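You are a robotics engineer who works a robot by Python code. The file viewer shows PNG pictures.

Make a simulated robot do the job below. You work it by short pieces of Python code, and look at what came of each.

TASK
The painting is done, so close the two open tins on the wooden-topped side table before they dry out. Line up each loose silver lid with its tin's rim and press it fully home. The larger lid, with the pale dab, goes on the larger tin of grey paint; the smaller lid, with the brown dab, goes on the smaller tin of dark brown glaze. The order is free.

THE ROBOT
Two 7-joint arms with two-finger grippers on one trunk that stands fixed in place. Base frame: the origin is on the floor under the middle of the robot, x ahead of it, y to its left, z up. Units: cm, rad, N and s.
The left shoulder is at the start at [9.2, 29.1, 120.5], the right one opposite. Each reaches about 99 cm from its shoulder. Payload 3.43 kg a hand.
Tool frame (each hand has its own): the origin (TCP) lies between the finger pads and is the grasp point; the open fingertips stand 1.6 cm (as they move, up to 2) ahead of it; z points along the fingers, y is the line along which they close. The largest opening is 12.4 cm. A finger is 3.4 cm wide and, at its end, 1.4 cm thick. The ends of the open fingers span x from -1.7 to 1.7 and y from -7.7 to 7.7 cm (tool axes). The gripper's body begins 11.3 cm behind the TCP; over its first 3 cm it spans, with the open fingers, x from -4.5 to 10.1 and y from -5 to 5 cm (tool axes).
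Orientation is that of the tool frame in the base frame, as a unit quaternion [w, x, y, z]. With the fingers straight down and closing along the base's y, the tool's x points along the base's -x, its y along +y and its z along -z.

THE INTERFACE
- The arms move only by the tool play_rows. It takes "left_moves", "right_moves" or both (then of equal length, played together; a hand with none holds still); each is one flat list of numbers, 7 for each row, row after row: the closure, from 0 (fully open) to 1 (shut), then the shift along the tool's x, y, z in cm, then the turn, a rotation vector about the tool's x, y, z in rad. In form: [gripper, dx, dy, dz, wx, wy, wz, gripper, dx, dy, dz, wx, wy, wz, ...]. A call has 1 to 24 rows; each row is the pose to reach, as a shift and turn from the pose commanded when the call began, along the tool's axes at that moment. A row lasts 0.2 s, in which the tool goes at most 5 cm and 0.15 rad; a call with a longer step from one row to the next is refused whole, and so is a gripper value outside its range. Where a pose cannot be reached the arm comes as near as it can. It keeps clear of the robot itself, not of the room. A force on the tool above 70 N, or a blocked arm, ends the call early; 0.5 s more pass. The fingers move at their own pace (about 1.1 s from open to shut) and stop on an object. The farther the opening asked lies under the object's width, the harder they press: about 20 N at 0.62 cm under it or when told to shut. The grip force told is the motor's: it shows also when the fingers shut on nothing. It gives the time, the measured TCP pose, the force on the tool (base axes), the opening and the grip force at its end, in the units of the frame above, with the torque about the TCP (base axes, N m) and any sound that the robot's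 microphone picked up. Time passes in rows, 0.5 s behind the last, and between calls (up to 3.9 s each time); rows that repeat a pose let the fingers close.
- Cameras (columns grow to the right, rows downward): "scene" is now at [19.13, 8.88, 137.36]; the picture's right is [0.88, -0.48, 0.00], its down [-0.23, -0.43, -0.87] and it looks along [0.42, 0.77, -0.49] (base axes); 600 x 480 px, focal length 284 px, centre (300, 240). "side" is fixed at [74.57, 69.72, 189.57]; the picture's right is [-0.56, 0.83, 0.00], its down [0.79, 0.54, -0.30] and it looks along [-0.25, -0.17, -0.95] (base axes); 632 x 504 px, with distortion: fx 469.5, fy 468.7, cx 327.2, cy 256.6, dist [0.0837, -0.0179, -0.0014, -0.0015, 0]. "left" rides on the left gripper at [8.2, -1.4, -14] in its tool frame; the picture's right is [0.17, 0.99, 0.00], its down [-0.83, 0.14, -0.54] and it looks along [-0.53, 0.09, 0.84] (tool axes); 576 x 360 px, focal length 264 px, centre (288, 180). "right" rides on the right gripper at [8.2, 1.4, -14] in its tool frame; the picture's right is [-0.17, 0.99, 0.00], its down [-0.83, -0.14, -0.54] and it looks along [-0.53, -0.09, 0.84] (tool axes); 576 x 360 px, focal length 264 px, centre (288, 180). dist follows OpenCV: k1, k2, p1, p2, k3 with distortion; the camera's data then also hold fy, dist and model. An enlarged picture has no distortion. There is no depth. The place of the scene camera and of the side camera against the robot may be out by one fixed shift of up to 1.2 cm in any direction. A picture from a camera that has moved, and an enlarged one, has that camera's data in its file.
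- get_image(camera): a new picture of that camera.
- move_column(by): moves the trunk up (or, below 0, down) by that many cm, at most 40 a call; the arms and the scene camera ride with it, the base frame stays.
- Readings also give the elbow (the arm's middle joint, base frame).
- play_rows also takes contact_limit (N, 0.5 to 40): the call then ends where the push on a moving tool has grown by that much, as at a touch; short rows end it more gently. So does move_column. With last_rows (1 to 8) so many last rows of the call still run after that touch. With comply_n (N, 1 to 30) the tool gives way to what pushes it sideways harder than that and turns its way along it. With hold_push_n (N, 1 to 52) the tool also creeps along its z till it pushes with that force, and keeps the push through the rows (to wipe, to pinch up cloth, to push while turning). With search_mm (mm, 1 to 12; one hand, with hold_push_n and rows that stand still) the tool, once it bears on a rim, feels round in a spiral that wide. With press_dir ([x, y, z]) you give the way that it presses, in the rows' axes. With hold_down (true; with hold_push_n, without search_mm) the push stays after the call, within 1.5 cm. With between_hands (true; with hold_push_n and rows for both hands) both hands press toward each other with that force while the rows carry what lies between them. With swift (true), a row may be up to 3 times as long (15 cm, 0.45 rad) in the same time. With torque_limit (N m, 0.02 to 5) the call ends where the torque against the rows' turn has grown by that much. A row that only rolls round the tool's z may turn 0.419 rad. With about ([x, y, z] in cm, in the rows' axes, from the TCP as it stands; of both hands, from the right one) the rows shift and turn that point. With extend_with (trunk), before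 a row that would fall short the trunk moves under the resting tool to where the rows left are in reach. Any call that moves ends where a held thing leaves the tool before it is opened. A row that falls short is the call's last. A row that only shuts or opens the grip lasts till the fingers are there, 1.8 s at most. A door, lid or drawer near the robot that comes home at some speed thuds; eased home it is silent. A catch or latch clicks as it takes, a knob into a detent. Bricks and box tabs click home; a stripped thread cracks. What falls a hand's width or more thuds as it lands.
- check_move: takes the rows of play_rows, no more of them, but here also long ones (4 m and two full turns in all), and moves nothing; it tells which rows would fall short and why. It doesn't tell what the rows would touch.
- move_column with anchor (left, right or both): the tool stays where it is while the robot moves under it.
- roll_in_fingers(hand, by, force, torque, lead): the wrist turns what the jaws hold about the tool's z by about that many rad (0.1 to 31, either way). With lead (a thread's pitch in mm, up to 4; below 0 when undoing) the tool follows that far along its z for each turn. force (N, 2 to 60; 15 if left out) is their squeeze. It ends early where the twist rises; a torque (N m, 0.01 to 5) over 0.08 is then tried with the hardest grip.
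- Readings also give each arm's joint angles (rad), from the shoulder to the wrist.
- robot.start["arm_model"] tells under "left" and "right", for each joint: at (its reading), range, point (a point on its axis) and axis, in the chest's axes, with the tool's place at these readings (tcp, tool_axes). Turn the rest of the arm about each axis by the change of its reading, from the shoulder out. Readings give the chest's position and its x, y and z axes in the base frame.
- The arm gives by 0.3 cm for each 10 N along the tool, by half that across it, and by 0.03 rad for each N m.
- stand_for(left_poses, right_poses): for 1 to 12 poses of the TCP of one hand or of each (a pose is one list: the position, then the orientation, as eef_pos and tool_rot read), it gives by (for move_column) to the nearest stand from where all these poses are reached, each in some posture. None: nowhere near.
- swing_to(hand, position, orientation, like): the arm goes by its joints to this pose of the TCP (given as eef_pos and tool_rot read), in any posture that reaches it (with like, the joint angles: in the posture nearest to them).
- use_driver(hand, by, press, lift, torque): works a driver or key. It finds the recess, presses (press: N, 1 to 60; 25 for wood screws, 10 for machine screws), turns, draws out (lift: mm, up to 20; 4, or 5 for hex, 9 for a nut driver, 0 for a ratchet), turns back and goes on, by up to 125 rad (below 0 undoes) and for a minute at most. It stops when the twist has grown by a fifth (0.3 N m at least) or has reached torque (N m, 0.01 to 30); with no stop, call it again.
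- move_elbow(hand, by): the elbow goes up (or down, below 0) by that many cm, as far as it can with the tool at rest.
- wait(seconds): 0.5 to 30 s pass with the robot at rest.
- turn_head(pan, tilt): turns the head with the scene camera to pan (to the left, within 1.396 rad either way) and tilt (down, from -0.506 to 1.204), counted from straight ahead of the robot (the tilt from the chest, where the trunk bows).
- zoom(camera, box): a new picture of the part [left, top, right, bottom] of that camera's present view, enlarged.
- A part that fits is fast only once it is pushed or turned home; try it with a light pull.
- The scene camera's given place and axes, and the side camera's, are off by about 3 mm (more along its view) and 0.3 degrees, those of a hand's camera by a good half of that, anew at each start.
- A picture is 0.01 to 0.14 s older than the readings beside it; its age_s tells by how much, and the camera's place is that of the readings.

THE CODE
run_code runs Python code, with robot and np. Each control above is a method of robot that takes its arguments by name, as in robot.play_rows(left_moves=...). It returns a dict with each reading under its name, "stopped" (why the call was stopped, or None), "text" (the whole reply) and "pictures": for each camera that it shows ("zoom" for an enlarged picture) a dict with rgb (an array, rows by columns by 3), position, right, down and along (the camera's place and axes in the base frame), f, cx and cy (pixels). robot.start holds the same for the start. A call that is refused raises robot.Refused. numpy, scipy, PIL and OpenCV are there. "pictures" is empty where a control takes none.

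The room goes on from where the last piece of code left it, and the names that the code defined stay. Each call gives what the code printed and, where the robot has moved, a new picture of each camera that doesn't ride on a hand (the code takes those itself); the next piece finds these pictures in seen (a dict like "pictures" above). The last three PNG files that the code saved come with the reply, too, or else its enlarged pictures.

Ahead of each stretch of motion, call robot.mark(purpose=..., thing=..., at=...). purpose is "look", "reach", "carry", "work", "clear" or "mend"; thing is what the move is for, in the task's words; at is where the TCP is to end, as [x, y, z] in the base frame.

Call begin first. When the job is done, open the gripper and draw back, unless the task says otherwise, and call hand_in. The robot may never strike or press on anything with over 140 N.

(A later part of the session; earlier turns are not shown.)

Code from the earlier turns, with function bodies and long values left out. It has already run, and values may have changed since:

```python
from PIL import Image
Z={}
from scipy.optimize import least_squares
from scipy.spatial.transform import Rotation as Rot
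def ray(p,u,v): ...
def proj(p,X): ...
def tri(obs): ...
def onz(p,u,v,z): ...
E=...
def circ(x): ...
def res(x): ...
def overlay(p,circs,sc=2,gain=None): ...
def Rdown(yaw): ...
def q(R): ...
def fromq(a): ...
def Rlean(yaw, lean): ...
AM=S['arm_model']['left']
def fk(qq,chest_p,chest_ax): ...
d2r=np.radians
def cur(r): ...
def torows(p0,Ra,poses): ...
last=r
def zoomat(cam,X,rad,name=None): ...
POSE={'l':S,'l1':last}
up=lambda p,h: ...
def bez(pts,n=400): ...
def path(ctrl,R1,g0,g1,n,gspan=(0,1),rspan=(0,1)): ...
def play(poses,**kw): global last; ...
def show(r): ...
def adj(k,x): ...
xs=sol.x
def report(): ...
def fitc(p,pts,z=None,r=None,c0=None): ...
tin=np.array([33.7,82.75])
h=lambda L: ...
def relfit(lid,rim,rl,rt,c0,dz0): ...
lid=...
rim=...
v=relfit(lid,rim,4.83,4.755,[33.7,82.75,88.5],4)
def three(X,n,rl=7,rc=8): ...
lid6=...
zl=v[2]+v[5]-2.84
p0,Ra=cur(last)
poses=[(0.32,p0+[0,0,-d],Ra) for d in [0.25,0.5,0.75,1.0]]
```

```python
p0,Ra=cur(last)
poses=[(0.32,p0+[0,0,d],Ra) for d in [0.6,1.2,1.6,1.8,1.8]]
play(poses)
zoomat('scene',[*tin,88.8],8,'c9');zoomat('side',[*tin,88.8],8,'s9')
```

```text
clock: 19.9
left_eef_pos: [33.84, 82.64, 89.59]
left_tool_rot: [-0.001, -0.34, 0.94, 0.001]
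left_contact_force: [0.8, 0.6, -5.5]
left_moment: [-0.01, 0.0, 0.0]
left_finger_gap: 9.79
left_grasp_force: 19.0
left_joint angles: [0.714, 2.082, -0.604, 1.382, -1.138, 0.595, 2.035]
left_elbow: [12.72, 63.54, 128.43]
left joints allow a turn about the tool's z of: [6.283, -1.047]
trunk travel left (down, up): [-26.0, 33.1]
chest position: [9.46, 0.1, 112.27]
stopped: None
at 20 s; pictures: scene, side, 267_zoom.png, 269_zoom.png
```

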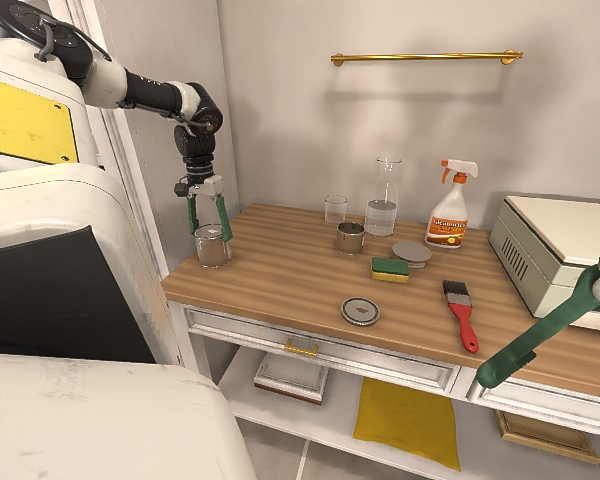

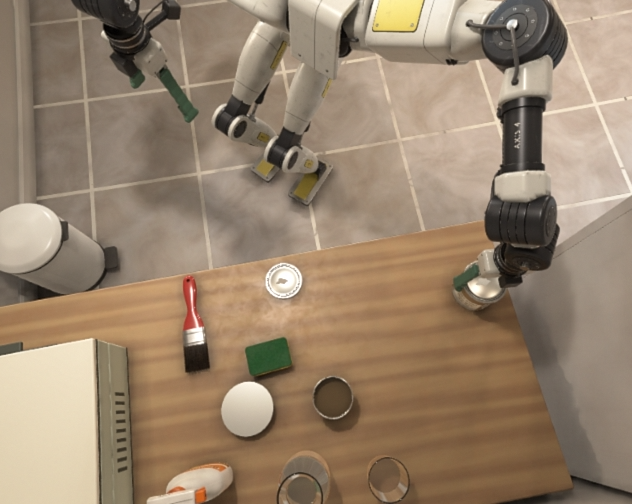

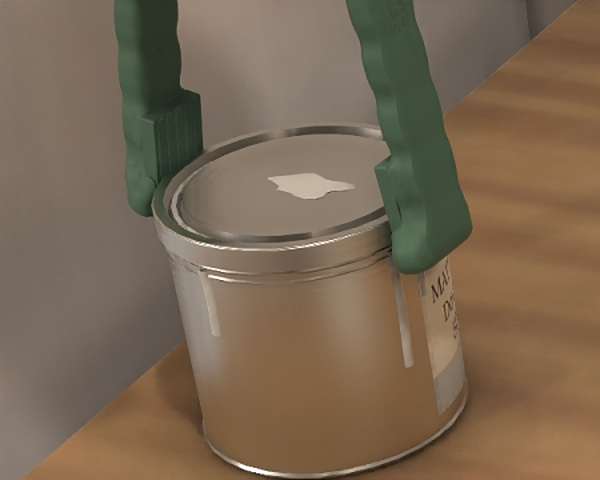

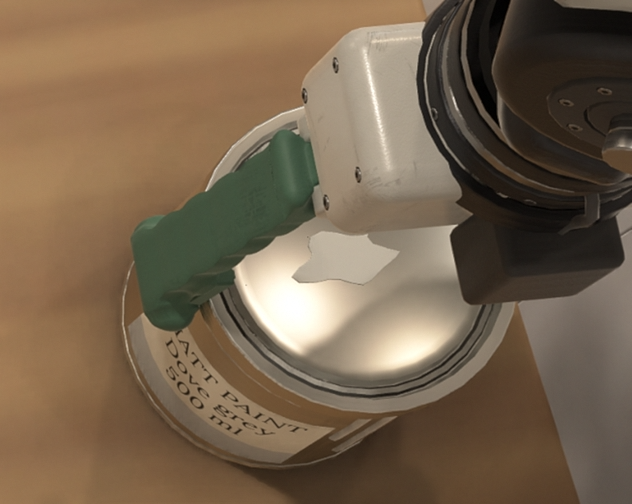

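```python
p0,Ra=cur(last)
lidS=np.array([56.8,44.45]);tinS=np.array([72.3,68.8])
for yaw in [10,20,28]:
  for lean in [8,10,12,14]:
    R=Rlean(d2r(yaw),d2r(lean));u2=np.array([.84,.54,0])
    ps=[(0,p0+[0,0,5],Ra),(0,[*lidS,87],R),(0,[*lidS,81.7],R),(0,[*lidS,90],R),(0,[*tinS,93],R),(0,[*tinS,86.5],R),(0,np.r_[tinS,89]+1.5*u2,R)]
    print(yaw,lean,robot.check_move(left_moves=torows(p0,Ra,ps))['text'][:130])
```

```text
10 8 every row is in reach
10 10 every row is in reach
10 12 every row is in reach
10 14 every row is in reach
20 8 every row is in reach
20 10 every row is in reach
20 12 every row is in reach
20 14 every row is in reach
28 8 left hand would fall short: row 7 (row 7: joint 2 at its end (1 is at the shoulder); short by 0.8 cm and 0.0 rad; another posture 
28 10 every row is in reach
28 12 every row is in reach
28 14 every row is in reach
at 20 s; pictures: scene, side
```

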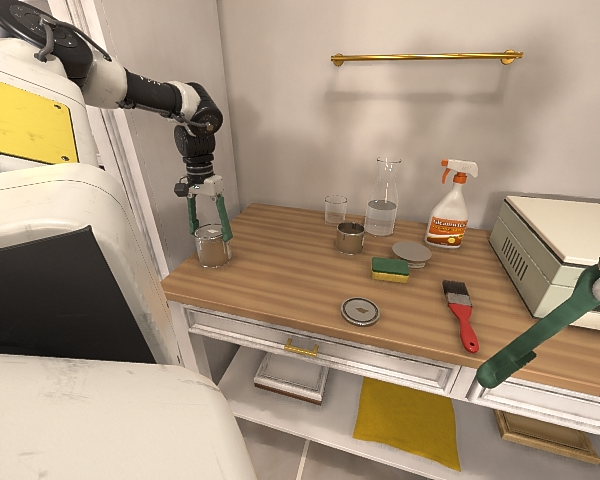

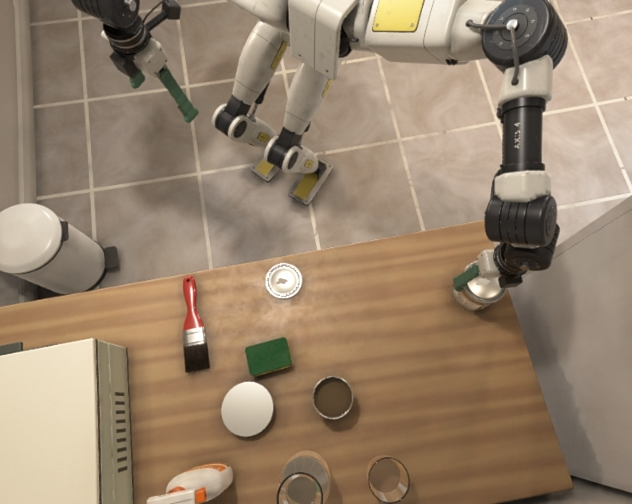

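```python
p0,Ra=cur(last)
robot.mark(purpose='clear',thing='larger lid',at=[33.85,82.6,93.5])
play([(0.32,p0+[0,0,-.3],Ra),(0.2,p0+[0,0,-.3],Ra),(0.1,p0+[0,0,-.3],Ra),(0.1,p0+[0,0,.3],Ra),(0.1,p0+[0,0,1.6],Ra),(0.1,p0+[0,0,3],Ra),(0.1,p0+[0,0,3.8],Ra)])
assert last['stopped'] is None and last['left_finger_gap']>10.8
RS=Rlean(d2r(18),d2r(10));uy=np.array([np.cos(d2r(18)),np.sin(d2r(18))])
tg=lidS+0.21*uy
robot.mark(purpose='reach',thing='smaller lid',at=[*map(float,tg),82.1])
p0,Ra=cur(last)
play(path([[37,77,96],[55,48,96],[*tg,86]],RS,0.1,0.18,17,gspan=(.4,.8)))
zoomat('left',[*lidS,81],5.4,'l10_lidS');zoomat('scene',[*lidS,83],8,'c10');zoomat('scene',[*tin,86],8,'c10L')
for k,f in zip(['l10_lidS','c10','c10L'],'abc'): Image.fromarray(Z[k]['rgb']).resize((Z[k]['rgb'].shape[1]*2,Z[k]['rgb'].shape[0]*2),Image.BICUBIC).save(f+'.png')
```

```text
clock: 21.7
left_eef_pos: [33.73, 82.73, 93.71]
left_tool_rot: [-0.001, -0.34, 0.94, 0.002]
left_contact_force: [-0.2, 0.8, -0.6]
left_moment: [-0.05, 0.02, -0.04]
left_finger_gap: 11.12
left_grasp_force: 0.0
left_joint angles: [0.695, 2.145, -0.578, 1.353, -1.183, 0.665, 1.997]
left_elbow: [13.09, 62.4, 130.58]
left joints allow a turn about the tool's z of: [6.283, -1.047]
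trunk travel left (down, up): [-26.0, 33.1]
chest position: [9.28, 0.02, 112.41]
stopped: None
clock: 25.6
left_eef_pos: [57.07, 44.59, 85.68]
left_tool_rot: [0.087, -0.158, 0.984, 0.016]
left_contact_force: [-0.1, 0.2, 0.1]
left_moment: [0.02, -0.01, 0.02]
left_finger_gap: 10.13
left_grasp_force: 0.1
left_joint angles: [-0.054, 2.306, 0.499, 2.002, -0.981, 0.173, 2.862]
left_elbow: [30.77, 56.63, 129.94]
left joints allow a turn about the tool's z of: [5.934, -0.175]
trunk travel left (down, up): [-26.0, 33.1]
chest position: [9.41, -0.07, 112.46]
stopped: None
at 26 s; pictures: scene, side, a.png, b.png, c.png
```

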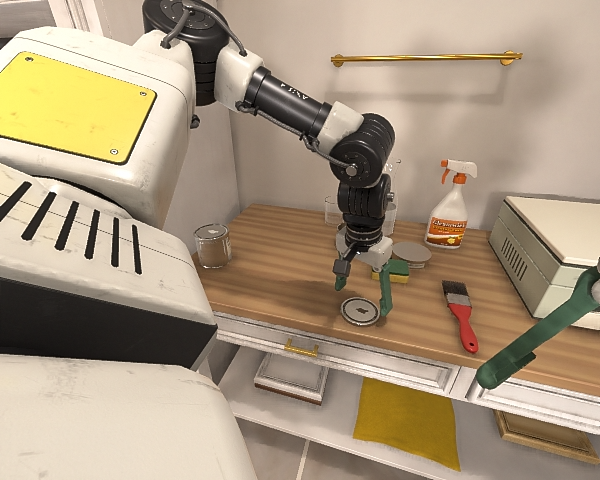

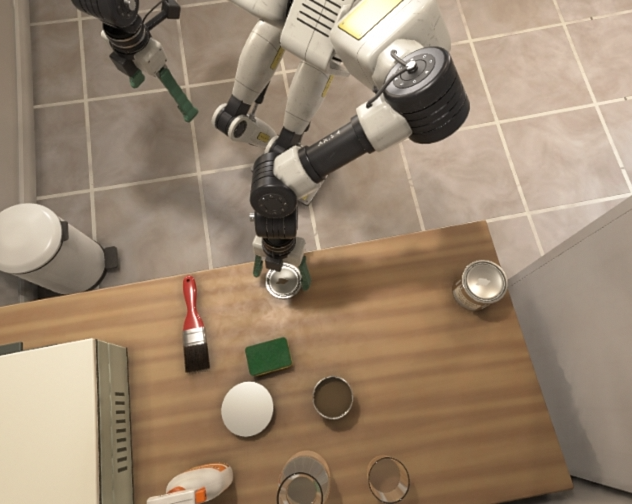

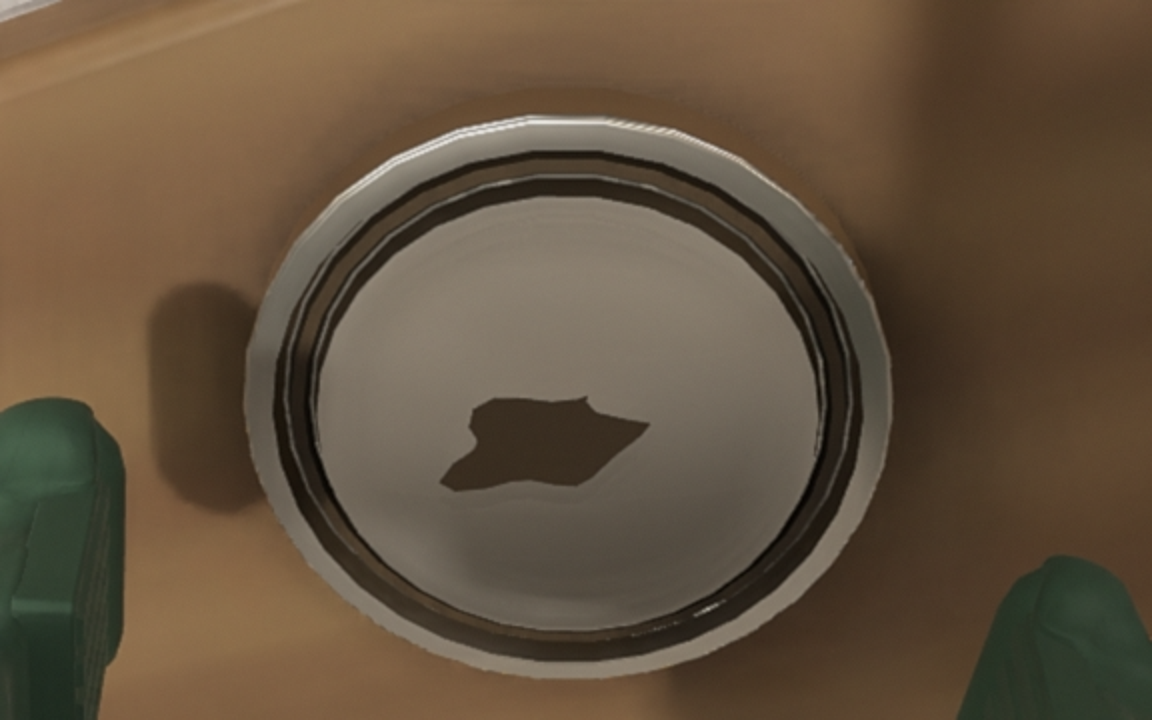

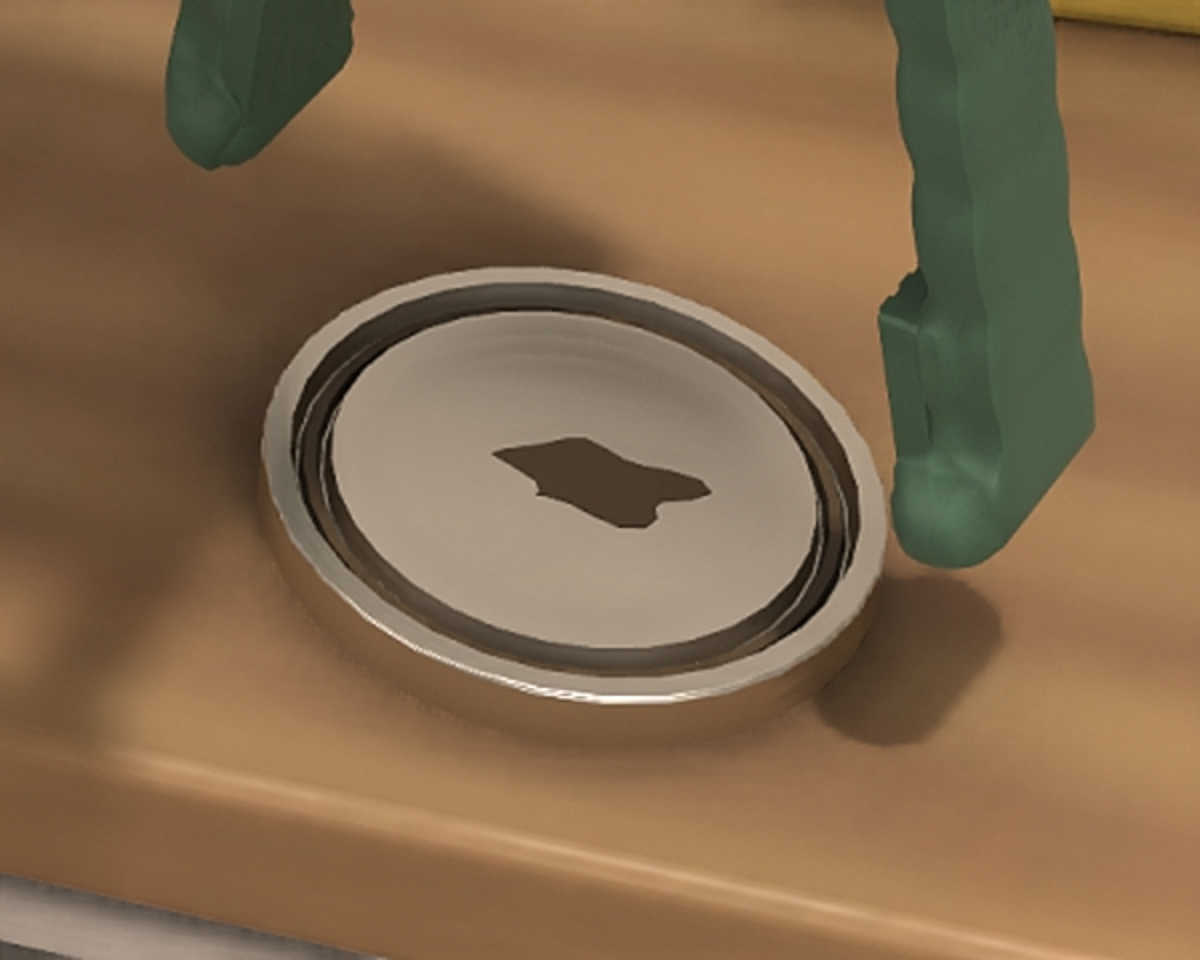

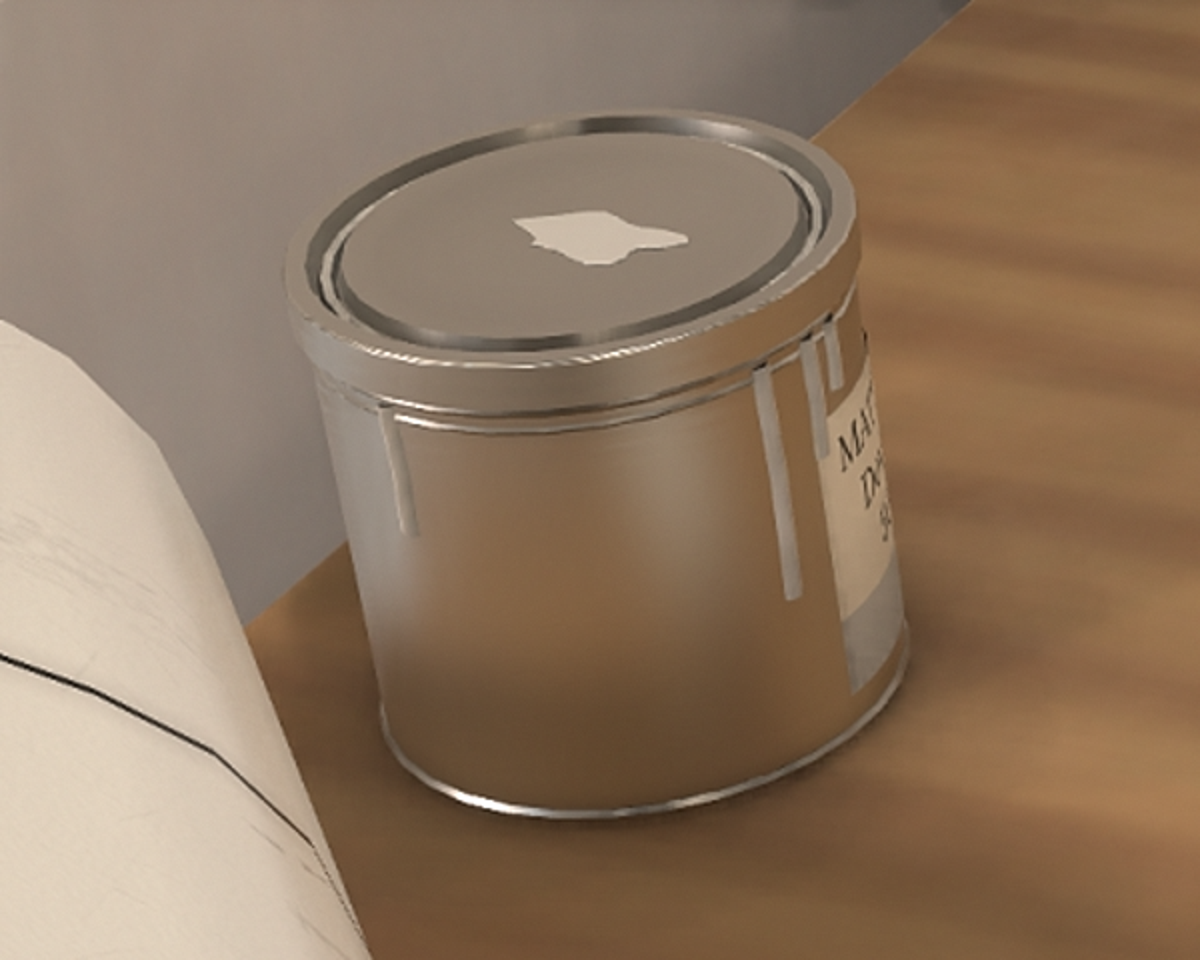

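```python
pts=h([(570,115),(690,134),(790,196),(860,280),(892,390),(860,510),(790,600),(690,660),(570,680),(450,661),(350,602),(280,515),(244,400),(270,290),(335,200),(440,135)])
print('raw',fitc(Z['l10_lidS'],pts,z=81.0,c0=[57,44,4.3]),'adj',fitc(adj('l10_lidS',xs),pts,z=81.0,c0=[57,44,4.3]))
p5,R5=cur(POSE['l5'])
for p in [Z['l5_lidL'],adj('l5_lidL',xs)]:
    c,_=fitc(p,lid['l5_lidL'],z=p5[2]-0.88,c0=[33,82,4.8]);print(c,R5.inv().apply(np.r_[c[:2],p5[2]-.88]-p5))
```

```text
raw (array([57.012, 44.461,  4.324]), np.float64(0.032836183835586376)) adj (array([56.602, 44.137,  4.286]), np.float64(0.02946827602975339))
[33.812 83.01   4.817] [-0.273  0.12   0.881]
[33.575 82.605  4.791] [ 0.169 -0.04   0.88 ]
at 26 s; pictures: none, as the robot has not moved
```

```python
p0,Ra=cur(last)
tg=np.array([57.07,44.36])
zs=[85.3,84.8,84.3,83.8,83.3,82.9,82.6,82.38,82.22,82.1,82.0,81.9,81.8,81.7]
poses=[(0.18+0.03*min(1,(i+1)/2),np.r_[p0[:2]+(tg-p0[:2])*min(1,(i+1)/4),z],Ra) for i,z in enumerate(zs)]
play(poses,contact_limit=3)
p0,Ra=cur(last)
assert p0[2]<82.3
pg=p0+[0,0,0.07]
play([(0.26,pg,Ra),(0.31,pg,Ra),(0.36,pg,Ra),(0.40,pg,Ra),(0.40,pg,Ra)])
POSE['l11']=last
three([*lidS,81],'11',rl=6)
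```

```text
clock: 28.9
left_eef_pos: [57.25, 44.41, 82.07]
left_tool_rot: [0.087, -0.158, 0.984, 0.015]
left_contact_force: [0.5, 0.9, 0.6]
left_moment: [0.02, -0.02, -0.02]
left_finger_gap: 9.8
left_grasp_force: 0.2
left_joint angles: [-0.143, 2.306, 0.492, 1.997, -0.923, 0.101, 2.869]
left_elbow: [32.33, 56.68, 128.2]
left joints allow a turn about the tool's z of: [5.934, -0.175]
trunk travel left (down, up): [-26.1, 33.0]
chest position: [9.41, -0.04, 112.45]
stopped in row 14 (left hand): the force on the tool changed by as much as was asked; the commanded pose now lies on the row's line, as far along as the tool got
stopped: stopped in row 14 (left hand): the force on the tool changed by as much as was asked; the commanded pose now lies on the row's line, as far along as the tool got
clock: 30.5
left_eef_pos: [57.13, 44.39, 82.13]
left_tool_rot: [0.087, -0.158, 0.984, 0.015]
left_contact_force: [0.2, 0.0, -0.3]
left_mean force: [-0.07, -0.28, 0.1]
left_moment: [0.01, 0.01, -0.01]
left_finger_gap: 8.7
left_grasp_force: 19.0
left_joint angles: [-0.141, 2.306, 0.492, 1.995, -0.925, 0.103, 2.868]
left_elbow: [32.16, 56.72, 128.02]
left joints allow a turn about the tool's z of: [5.934, -0.175]
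trunk travel left (down, up): [-26.1, 33.0]
chest position: [9.42, -0.04, 112.45]
stopped: None
at 31 s; pictures: scene, side, a.png, b.png, c.png
```

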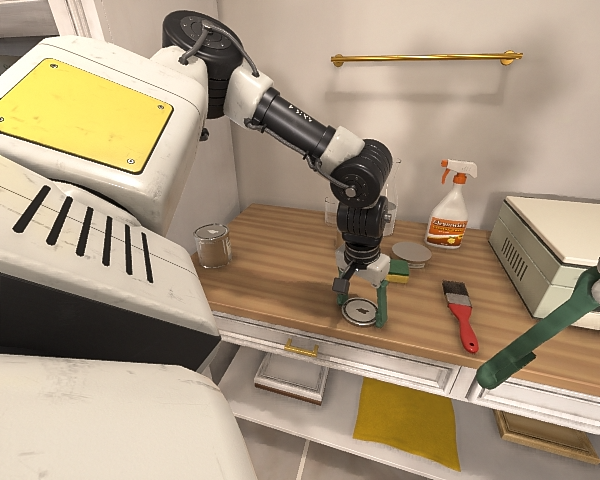

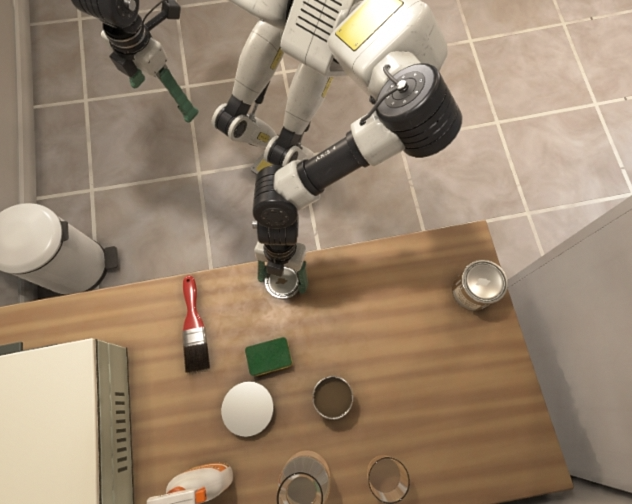

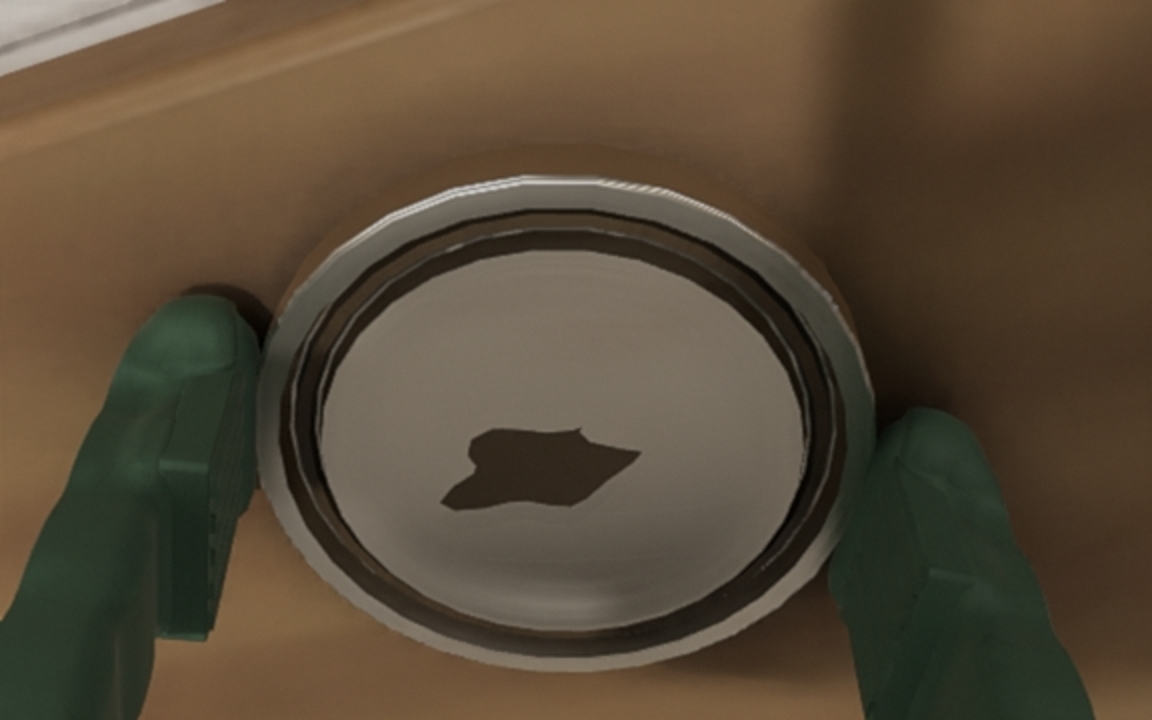

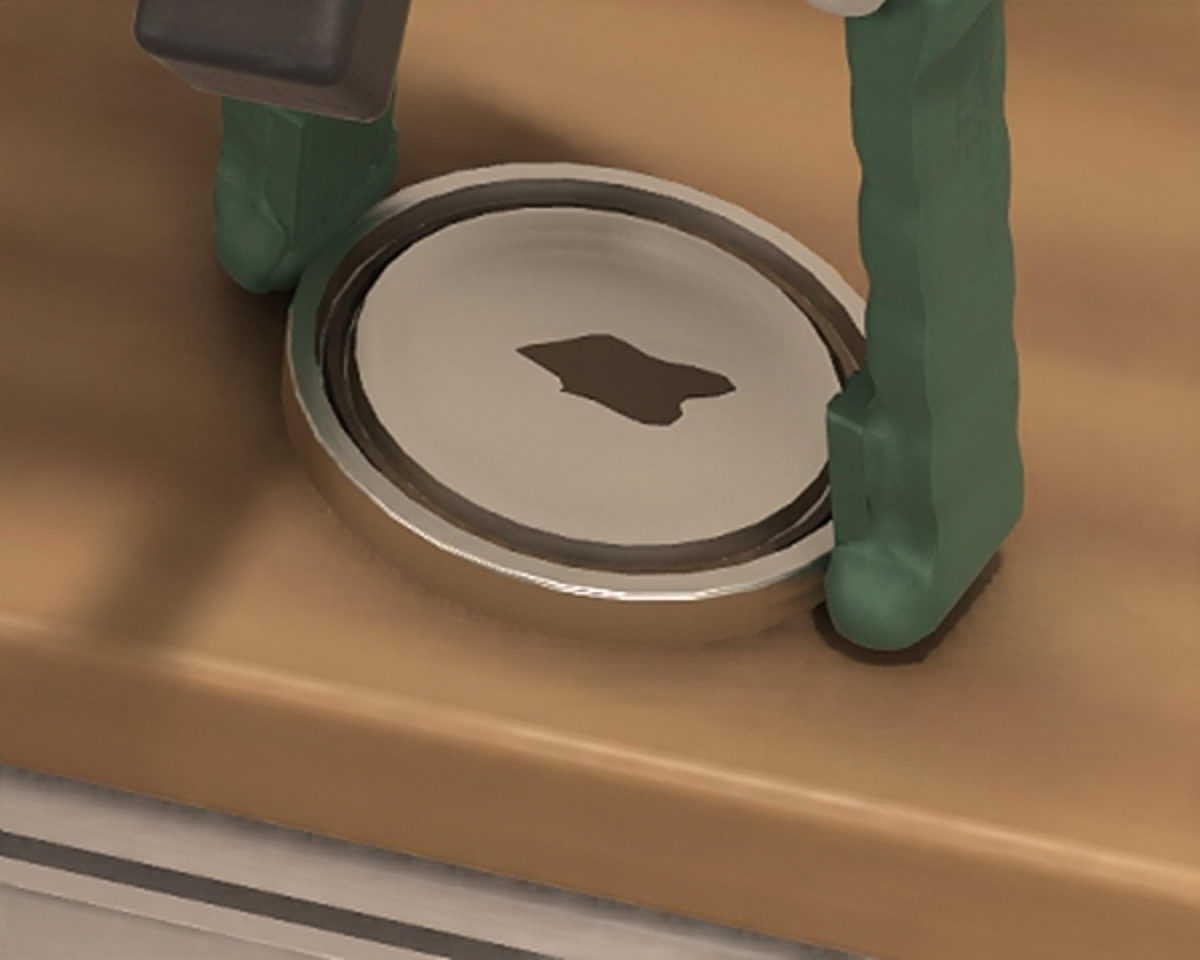

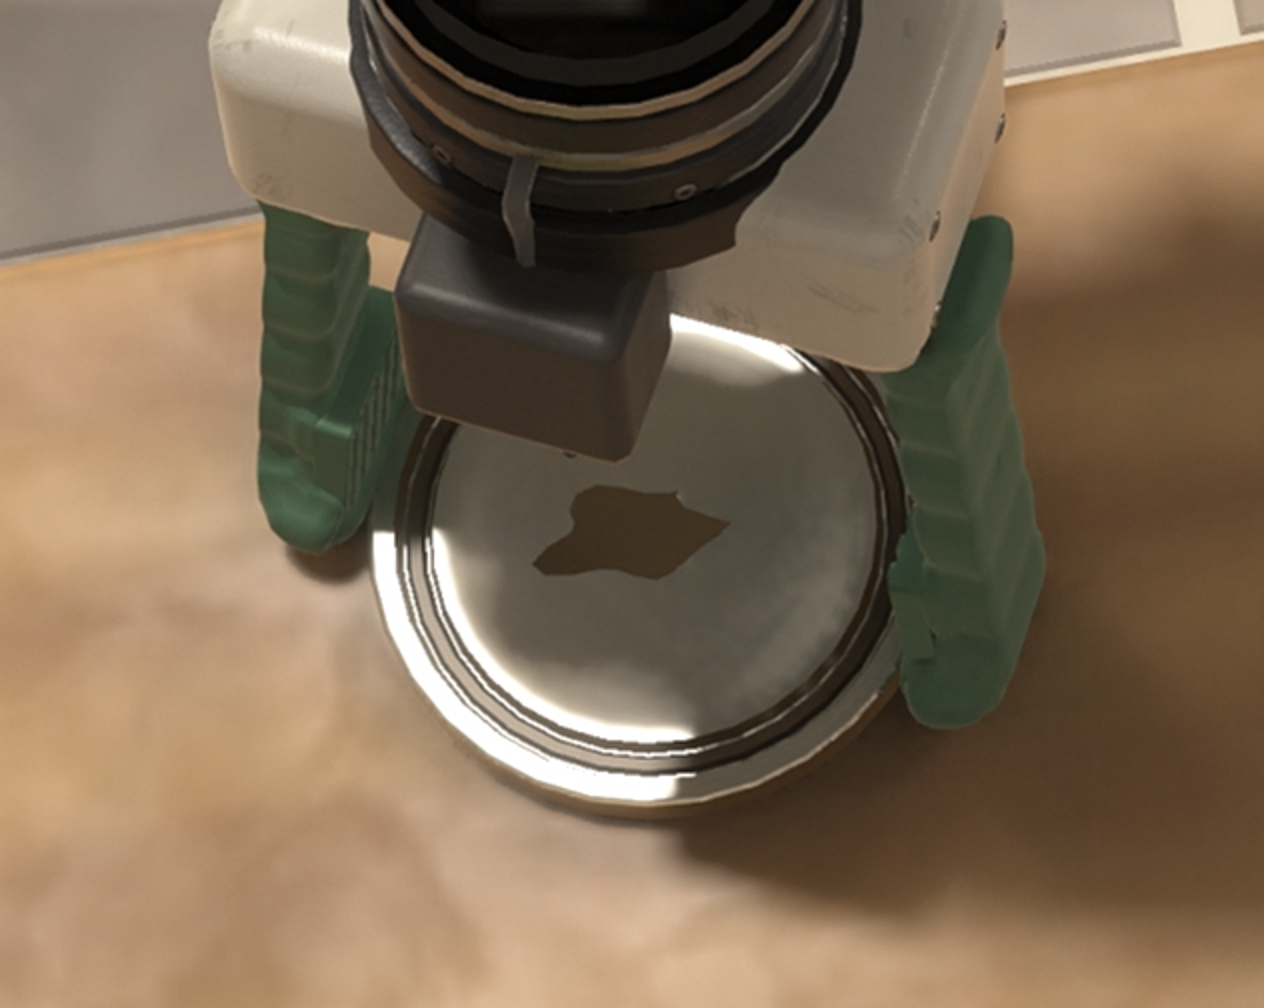

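```python
p0,Ra=cur(last);RSg=Ra
t2=np.array([72.45,68.85])
poses=path([p0+[0,0,12],[63,54,95],[*t2,95.5],[*t2,92.0]],Ra,.4,.4,17)
assert all(p[2]>91.5 for g,p,R in poses if np.linalg.norm(p[:2]-t2)<22)
ck=robot.check_move(left_moves=torows(p0,Ra,poses+[(0.4,[*t2,87],Ra)]))['text'];print(ck)
assert 'every row' in ck
robot.mark(purpose='carry',thing='smaller lid',at=[72.45,68.85,89.25])
play(poses)
POSE['l12']=last
three([*tinS,88],'12',rl=6.5,rc=7.5)
```

```text
every row is in reach
clock: 32.5
left_eef_pos: [62.16, 52.44, 92.98]
left_tool_rot: [0.087, -0.157, 0.984, 0.014]
left_contact_force: [0.0, -0.2, 0.4]
left_moment: [0.0, -0.02, -0.03]
left_finger_gap: 7.43
left_grasp_force: 0.0
left_joint angles: [0.026, 2.328, 0.438, 1.679, -1.047, 0.403, 2.566]
left_elbow: [29.26, 56.17, 131.76]
left joints allow a turn about the tool's z of: [5.76, -0.524]
trunk travel left (down, up): [-26.1, 33.0]
chest position: [9.45, -0.02, 112.45]
stopped in row 8 (left hand): the held thing left the tool; the commanded pose is now the measured one
stopped: stopped in row 8 (left hand): the held thing left the tool; the commanded pose is now the measured one
at 32 s; pictures: scene, side, a.png, b.png, c.png
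```

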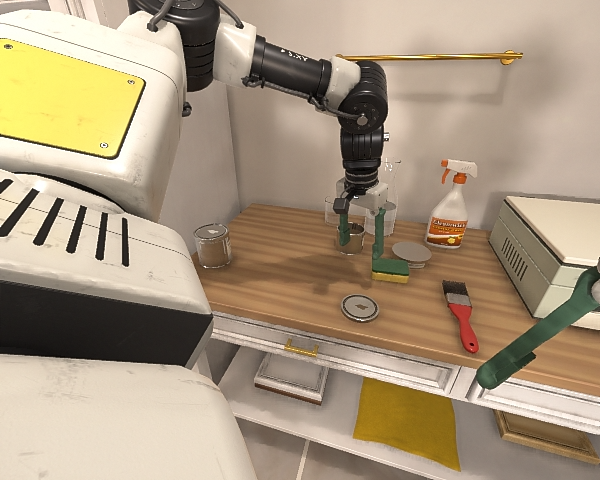

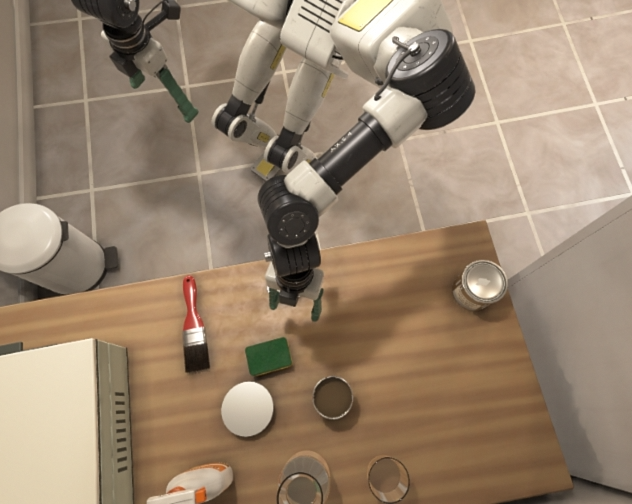

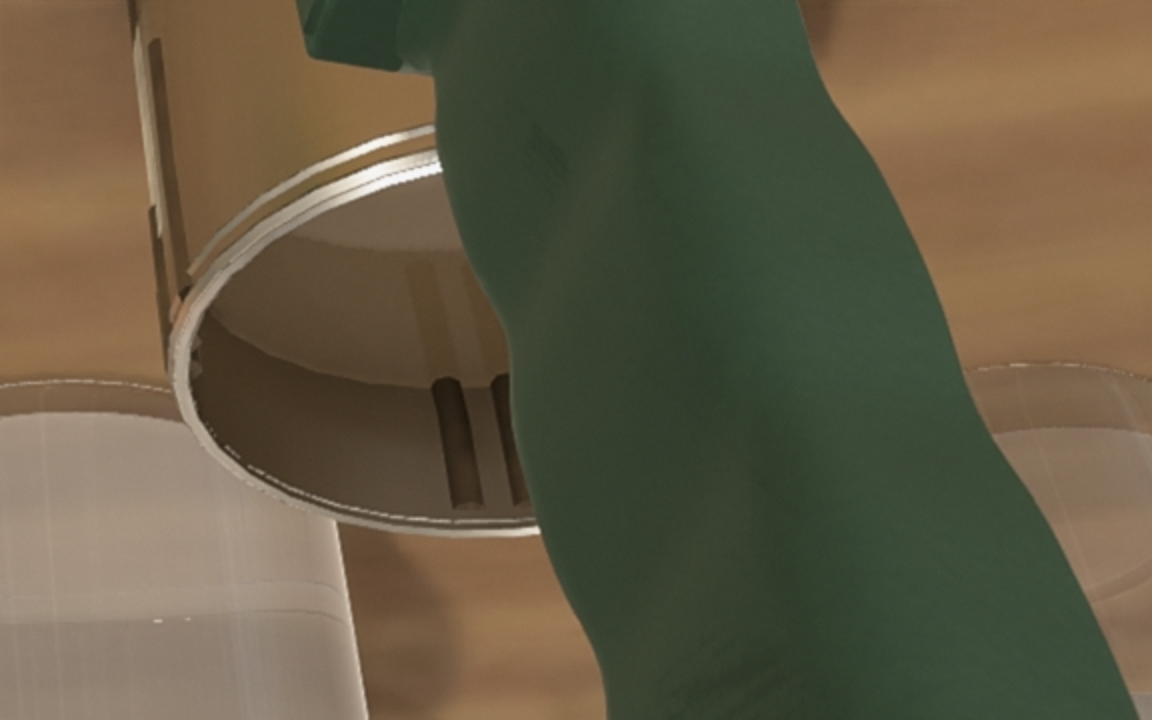

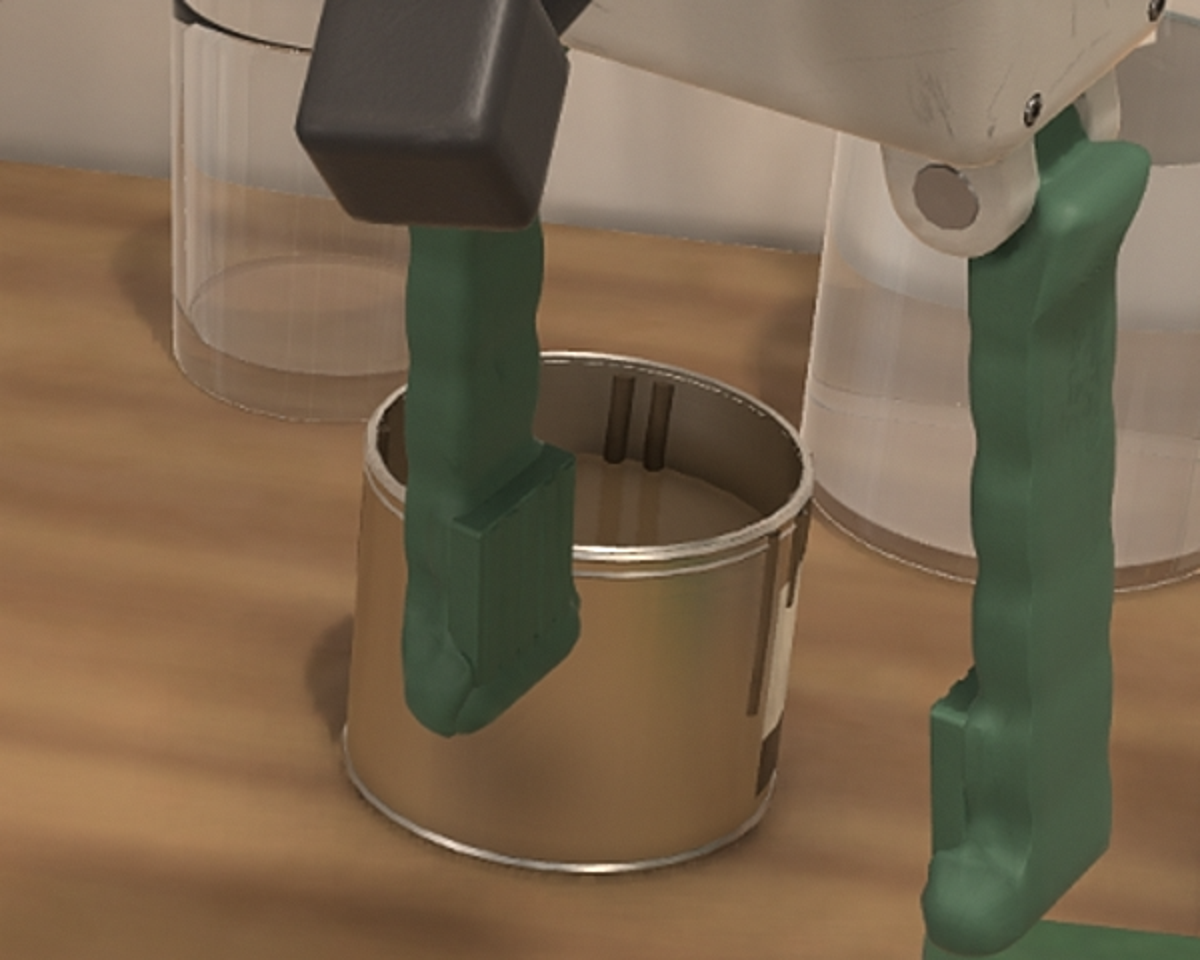

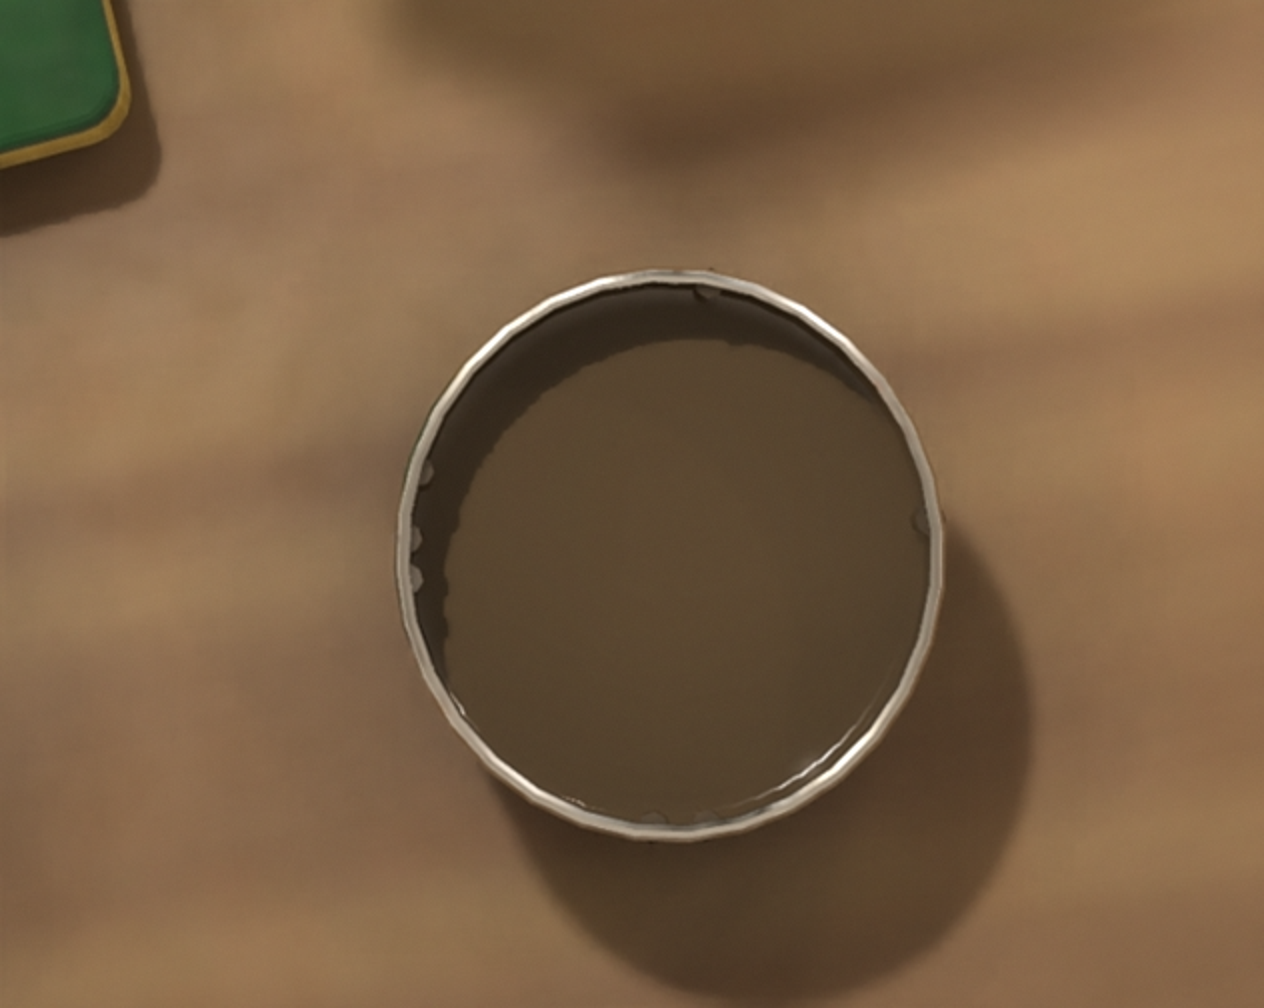

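```python
zoomat('scene',[57.5,45.3,81],7,'c13');zoomat('left',[57.5,45.3,81],6.5,'l13');zoomat('right',[57.5,45.3,81],6.5,'r13')
for k,f in zip(['c13','l13','r13'],'abc'): Image.fromarray(Z[k]['rgb']).save(f+'.png')
cp=np.array(last['chest position']);ca=last['chest axes'];q0=np.array(last['left_joint angles'])
print(fk(q0,cp,ca)[0],last['left_eef_pos'])
rng=np.array(AM['range'])
def ik(p,R,qi,m=0.01):
    def f(qq):
        t,M,_=fk(qq,cp,ca);return np.r_[t-p,100*(R.inv()*Rot.from_matrix(M)).as_rotvec(),0.01*(qq-qi)]
    s=least_squares(f,np.clip(qi,rng[:,0]+2*m,rng[:,1]-2*m),bounds=(rng[:,0]+m,rng[:,1]-m));return s.x,np.linalg.norm(s.fun[:6])
for yaw in [-20,0,18]:
    for lean in [0,2,4,6,8]:
        print(yaw,lean,*ik(np.array([72.3,68.8,90.5]),Rlean(d2r(yaw),d2r(lean)),q0))
p0,Ra=cur(last)
for yaw in [-20,0,18]:
    for lean in [0,2,4,6]:
        R=Rlean(d2r(yaw),d2r(lean))
        ps=[(0,[57.5,45.3,86],R),(0,[57.5,45.3,82],R),(0,[57.5,45.3,90],R),(0,[*tinS,91.5],R),(0,[*tinS,89],R),(0,[*tinS,86.5],R)]
        print(yaw,lean,robot.check_move(left_moves=torows(p0,Ra,ps))['text'][:150])
```

```text
[62.162 52.403 93.111] [62.16, 52.44, 92.98]
-20 0 [-0.474  2.556  0.069  0.691 -0.766  1.139  1.557] 4.058569923478104
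-20 2 [-0.569  2.556 -0.284  0.492  0.468  1.323  2.611] 4.323613008925972e-05
-20 4 [-0.485  2.556 -0.032  0.648 -0.421  1.212  1.834] 1.3114048342731328
-20 6 [-0.466  2.555 -0.038  0.671 -0.349  1.193  1.902] 1.969033823341503e-05
-20 8 [-0.436  2.531 -0.005  0.716 -0.377  1.144  1.871] 1.7428925411928226e-05
0 0 [-0.474  2.556  0.069  0.691 -0.767  1.139  1.906] 4.058938524778478
0 2 [-0.475  2.556  0.066  0.679 -0.71   1.139  1.953] 2.7734624850056186
0 4 [-0.475  2.556  0.071  0.669 -0.668  1.132  1.989] 1.493128988662786
0 6 [-0.476  2.556  0.079  0.658 -0.633  1.122  2.021] 0.22194608655602552
0 8 [-0.418  2.536  0.052  0.754 -0.533  1.059  2.107] 1.6157032020383186e-05
18 0 [-0.474  2.556  0.07   0.691 -0.767  1.139  2.22 ] 4.059575589188011
18 2 [-0.473  2.556  0.1    0.684 -0.781  1.108  2.215] 2.9054865407504167
18 4 [-0.474  2.556  0.124  0.674 -0.781  1.081  2.218] 1.7566540075870438
18 6 [-0.475  2.556  0.145  0.665 -0.776  1.056  2.226] 0.615440193117292
18 8 [-0.423  2.547  0.1    0.754 -0.655  1.005  2.337] 1.6285613209813288e-05
-20 0 left hand would fall short: row 4, 5, 6 (row 4: joint 2 at its end (1 is at the shoulder); short by 6.8 cm and 0.0 rad; another posture of the arm rea
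-20 2 left hand would fall short: row 4, 5, 6 (row 4: joint 2 at its end (1 is at the shoulder); short by 5.2 cm and 0.0 rad; another posture of the arm rea
-20 4 left hand would fall short: row 4, 5, 6 (row 4: joint 2 at its end (1 is at the shoulder); short by 3.1 cm and 0.0 rad; another posture of the arm rea
-20 6 every row is in reach
0 0 left hand would fall short: row 4, 5, 6 (row 4: joint 2 at its end (1 is at the shoulder); short by 6.7 cm and 0.0 rad; another posture of the arm rea
0 2 left hand would fall short: row 4, 5, 6 (row 4: joint 2 at its end (1 is at the shoulder); short by 4.9 cm and 0.0 rad; another posture of the arm rea
0 4 left hand would fall short: row 4, 5, 6 (row 4: joint 2 at its end (1 is at the shoulder); short by 2.4 cm and 0.0 rad; another posture of the arm rea
0 6 left hand would fall short: row 4 (row 4: joint 2 at its end (1 is at the shoulder); short by 0.6 cm and 0.0 rad; another posture of the arm reaches t
18 0 left hand would fall short: row 4, 5, 6 (row 4: joint 2 at its end (1 is at the shoulder); short by 6.7 cm and 0.0 rad; another posture of the arm rea
18 2 left hand would fall short: row 4, 5, 6 (row 4: joint 2 at its end (1 is at the shoulder); short by 5.0 cm and 0.0 rad; another posture of the arm rea
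18 4 left hand would fall short: row 4, 5, 6 (row 4: joint 2 at its end (1 is at the shoulder); short by 3.2 cm and 0.0 rad; another posture of the arm rea
18 6 left hand would fall short: row 4 (row 4: joint 2 at its end (1 is at the shoulder); short by 1.2 cm and 0.0 rad; another posture of the arm reaches t
at 32 s; pictures: scene, side, a.png, b.png, c.png
```

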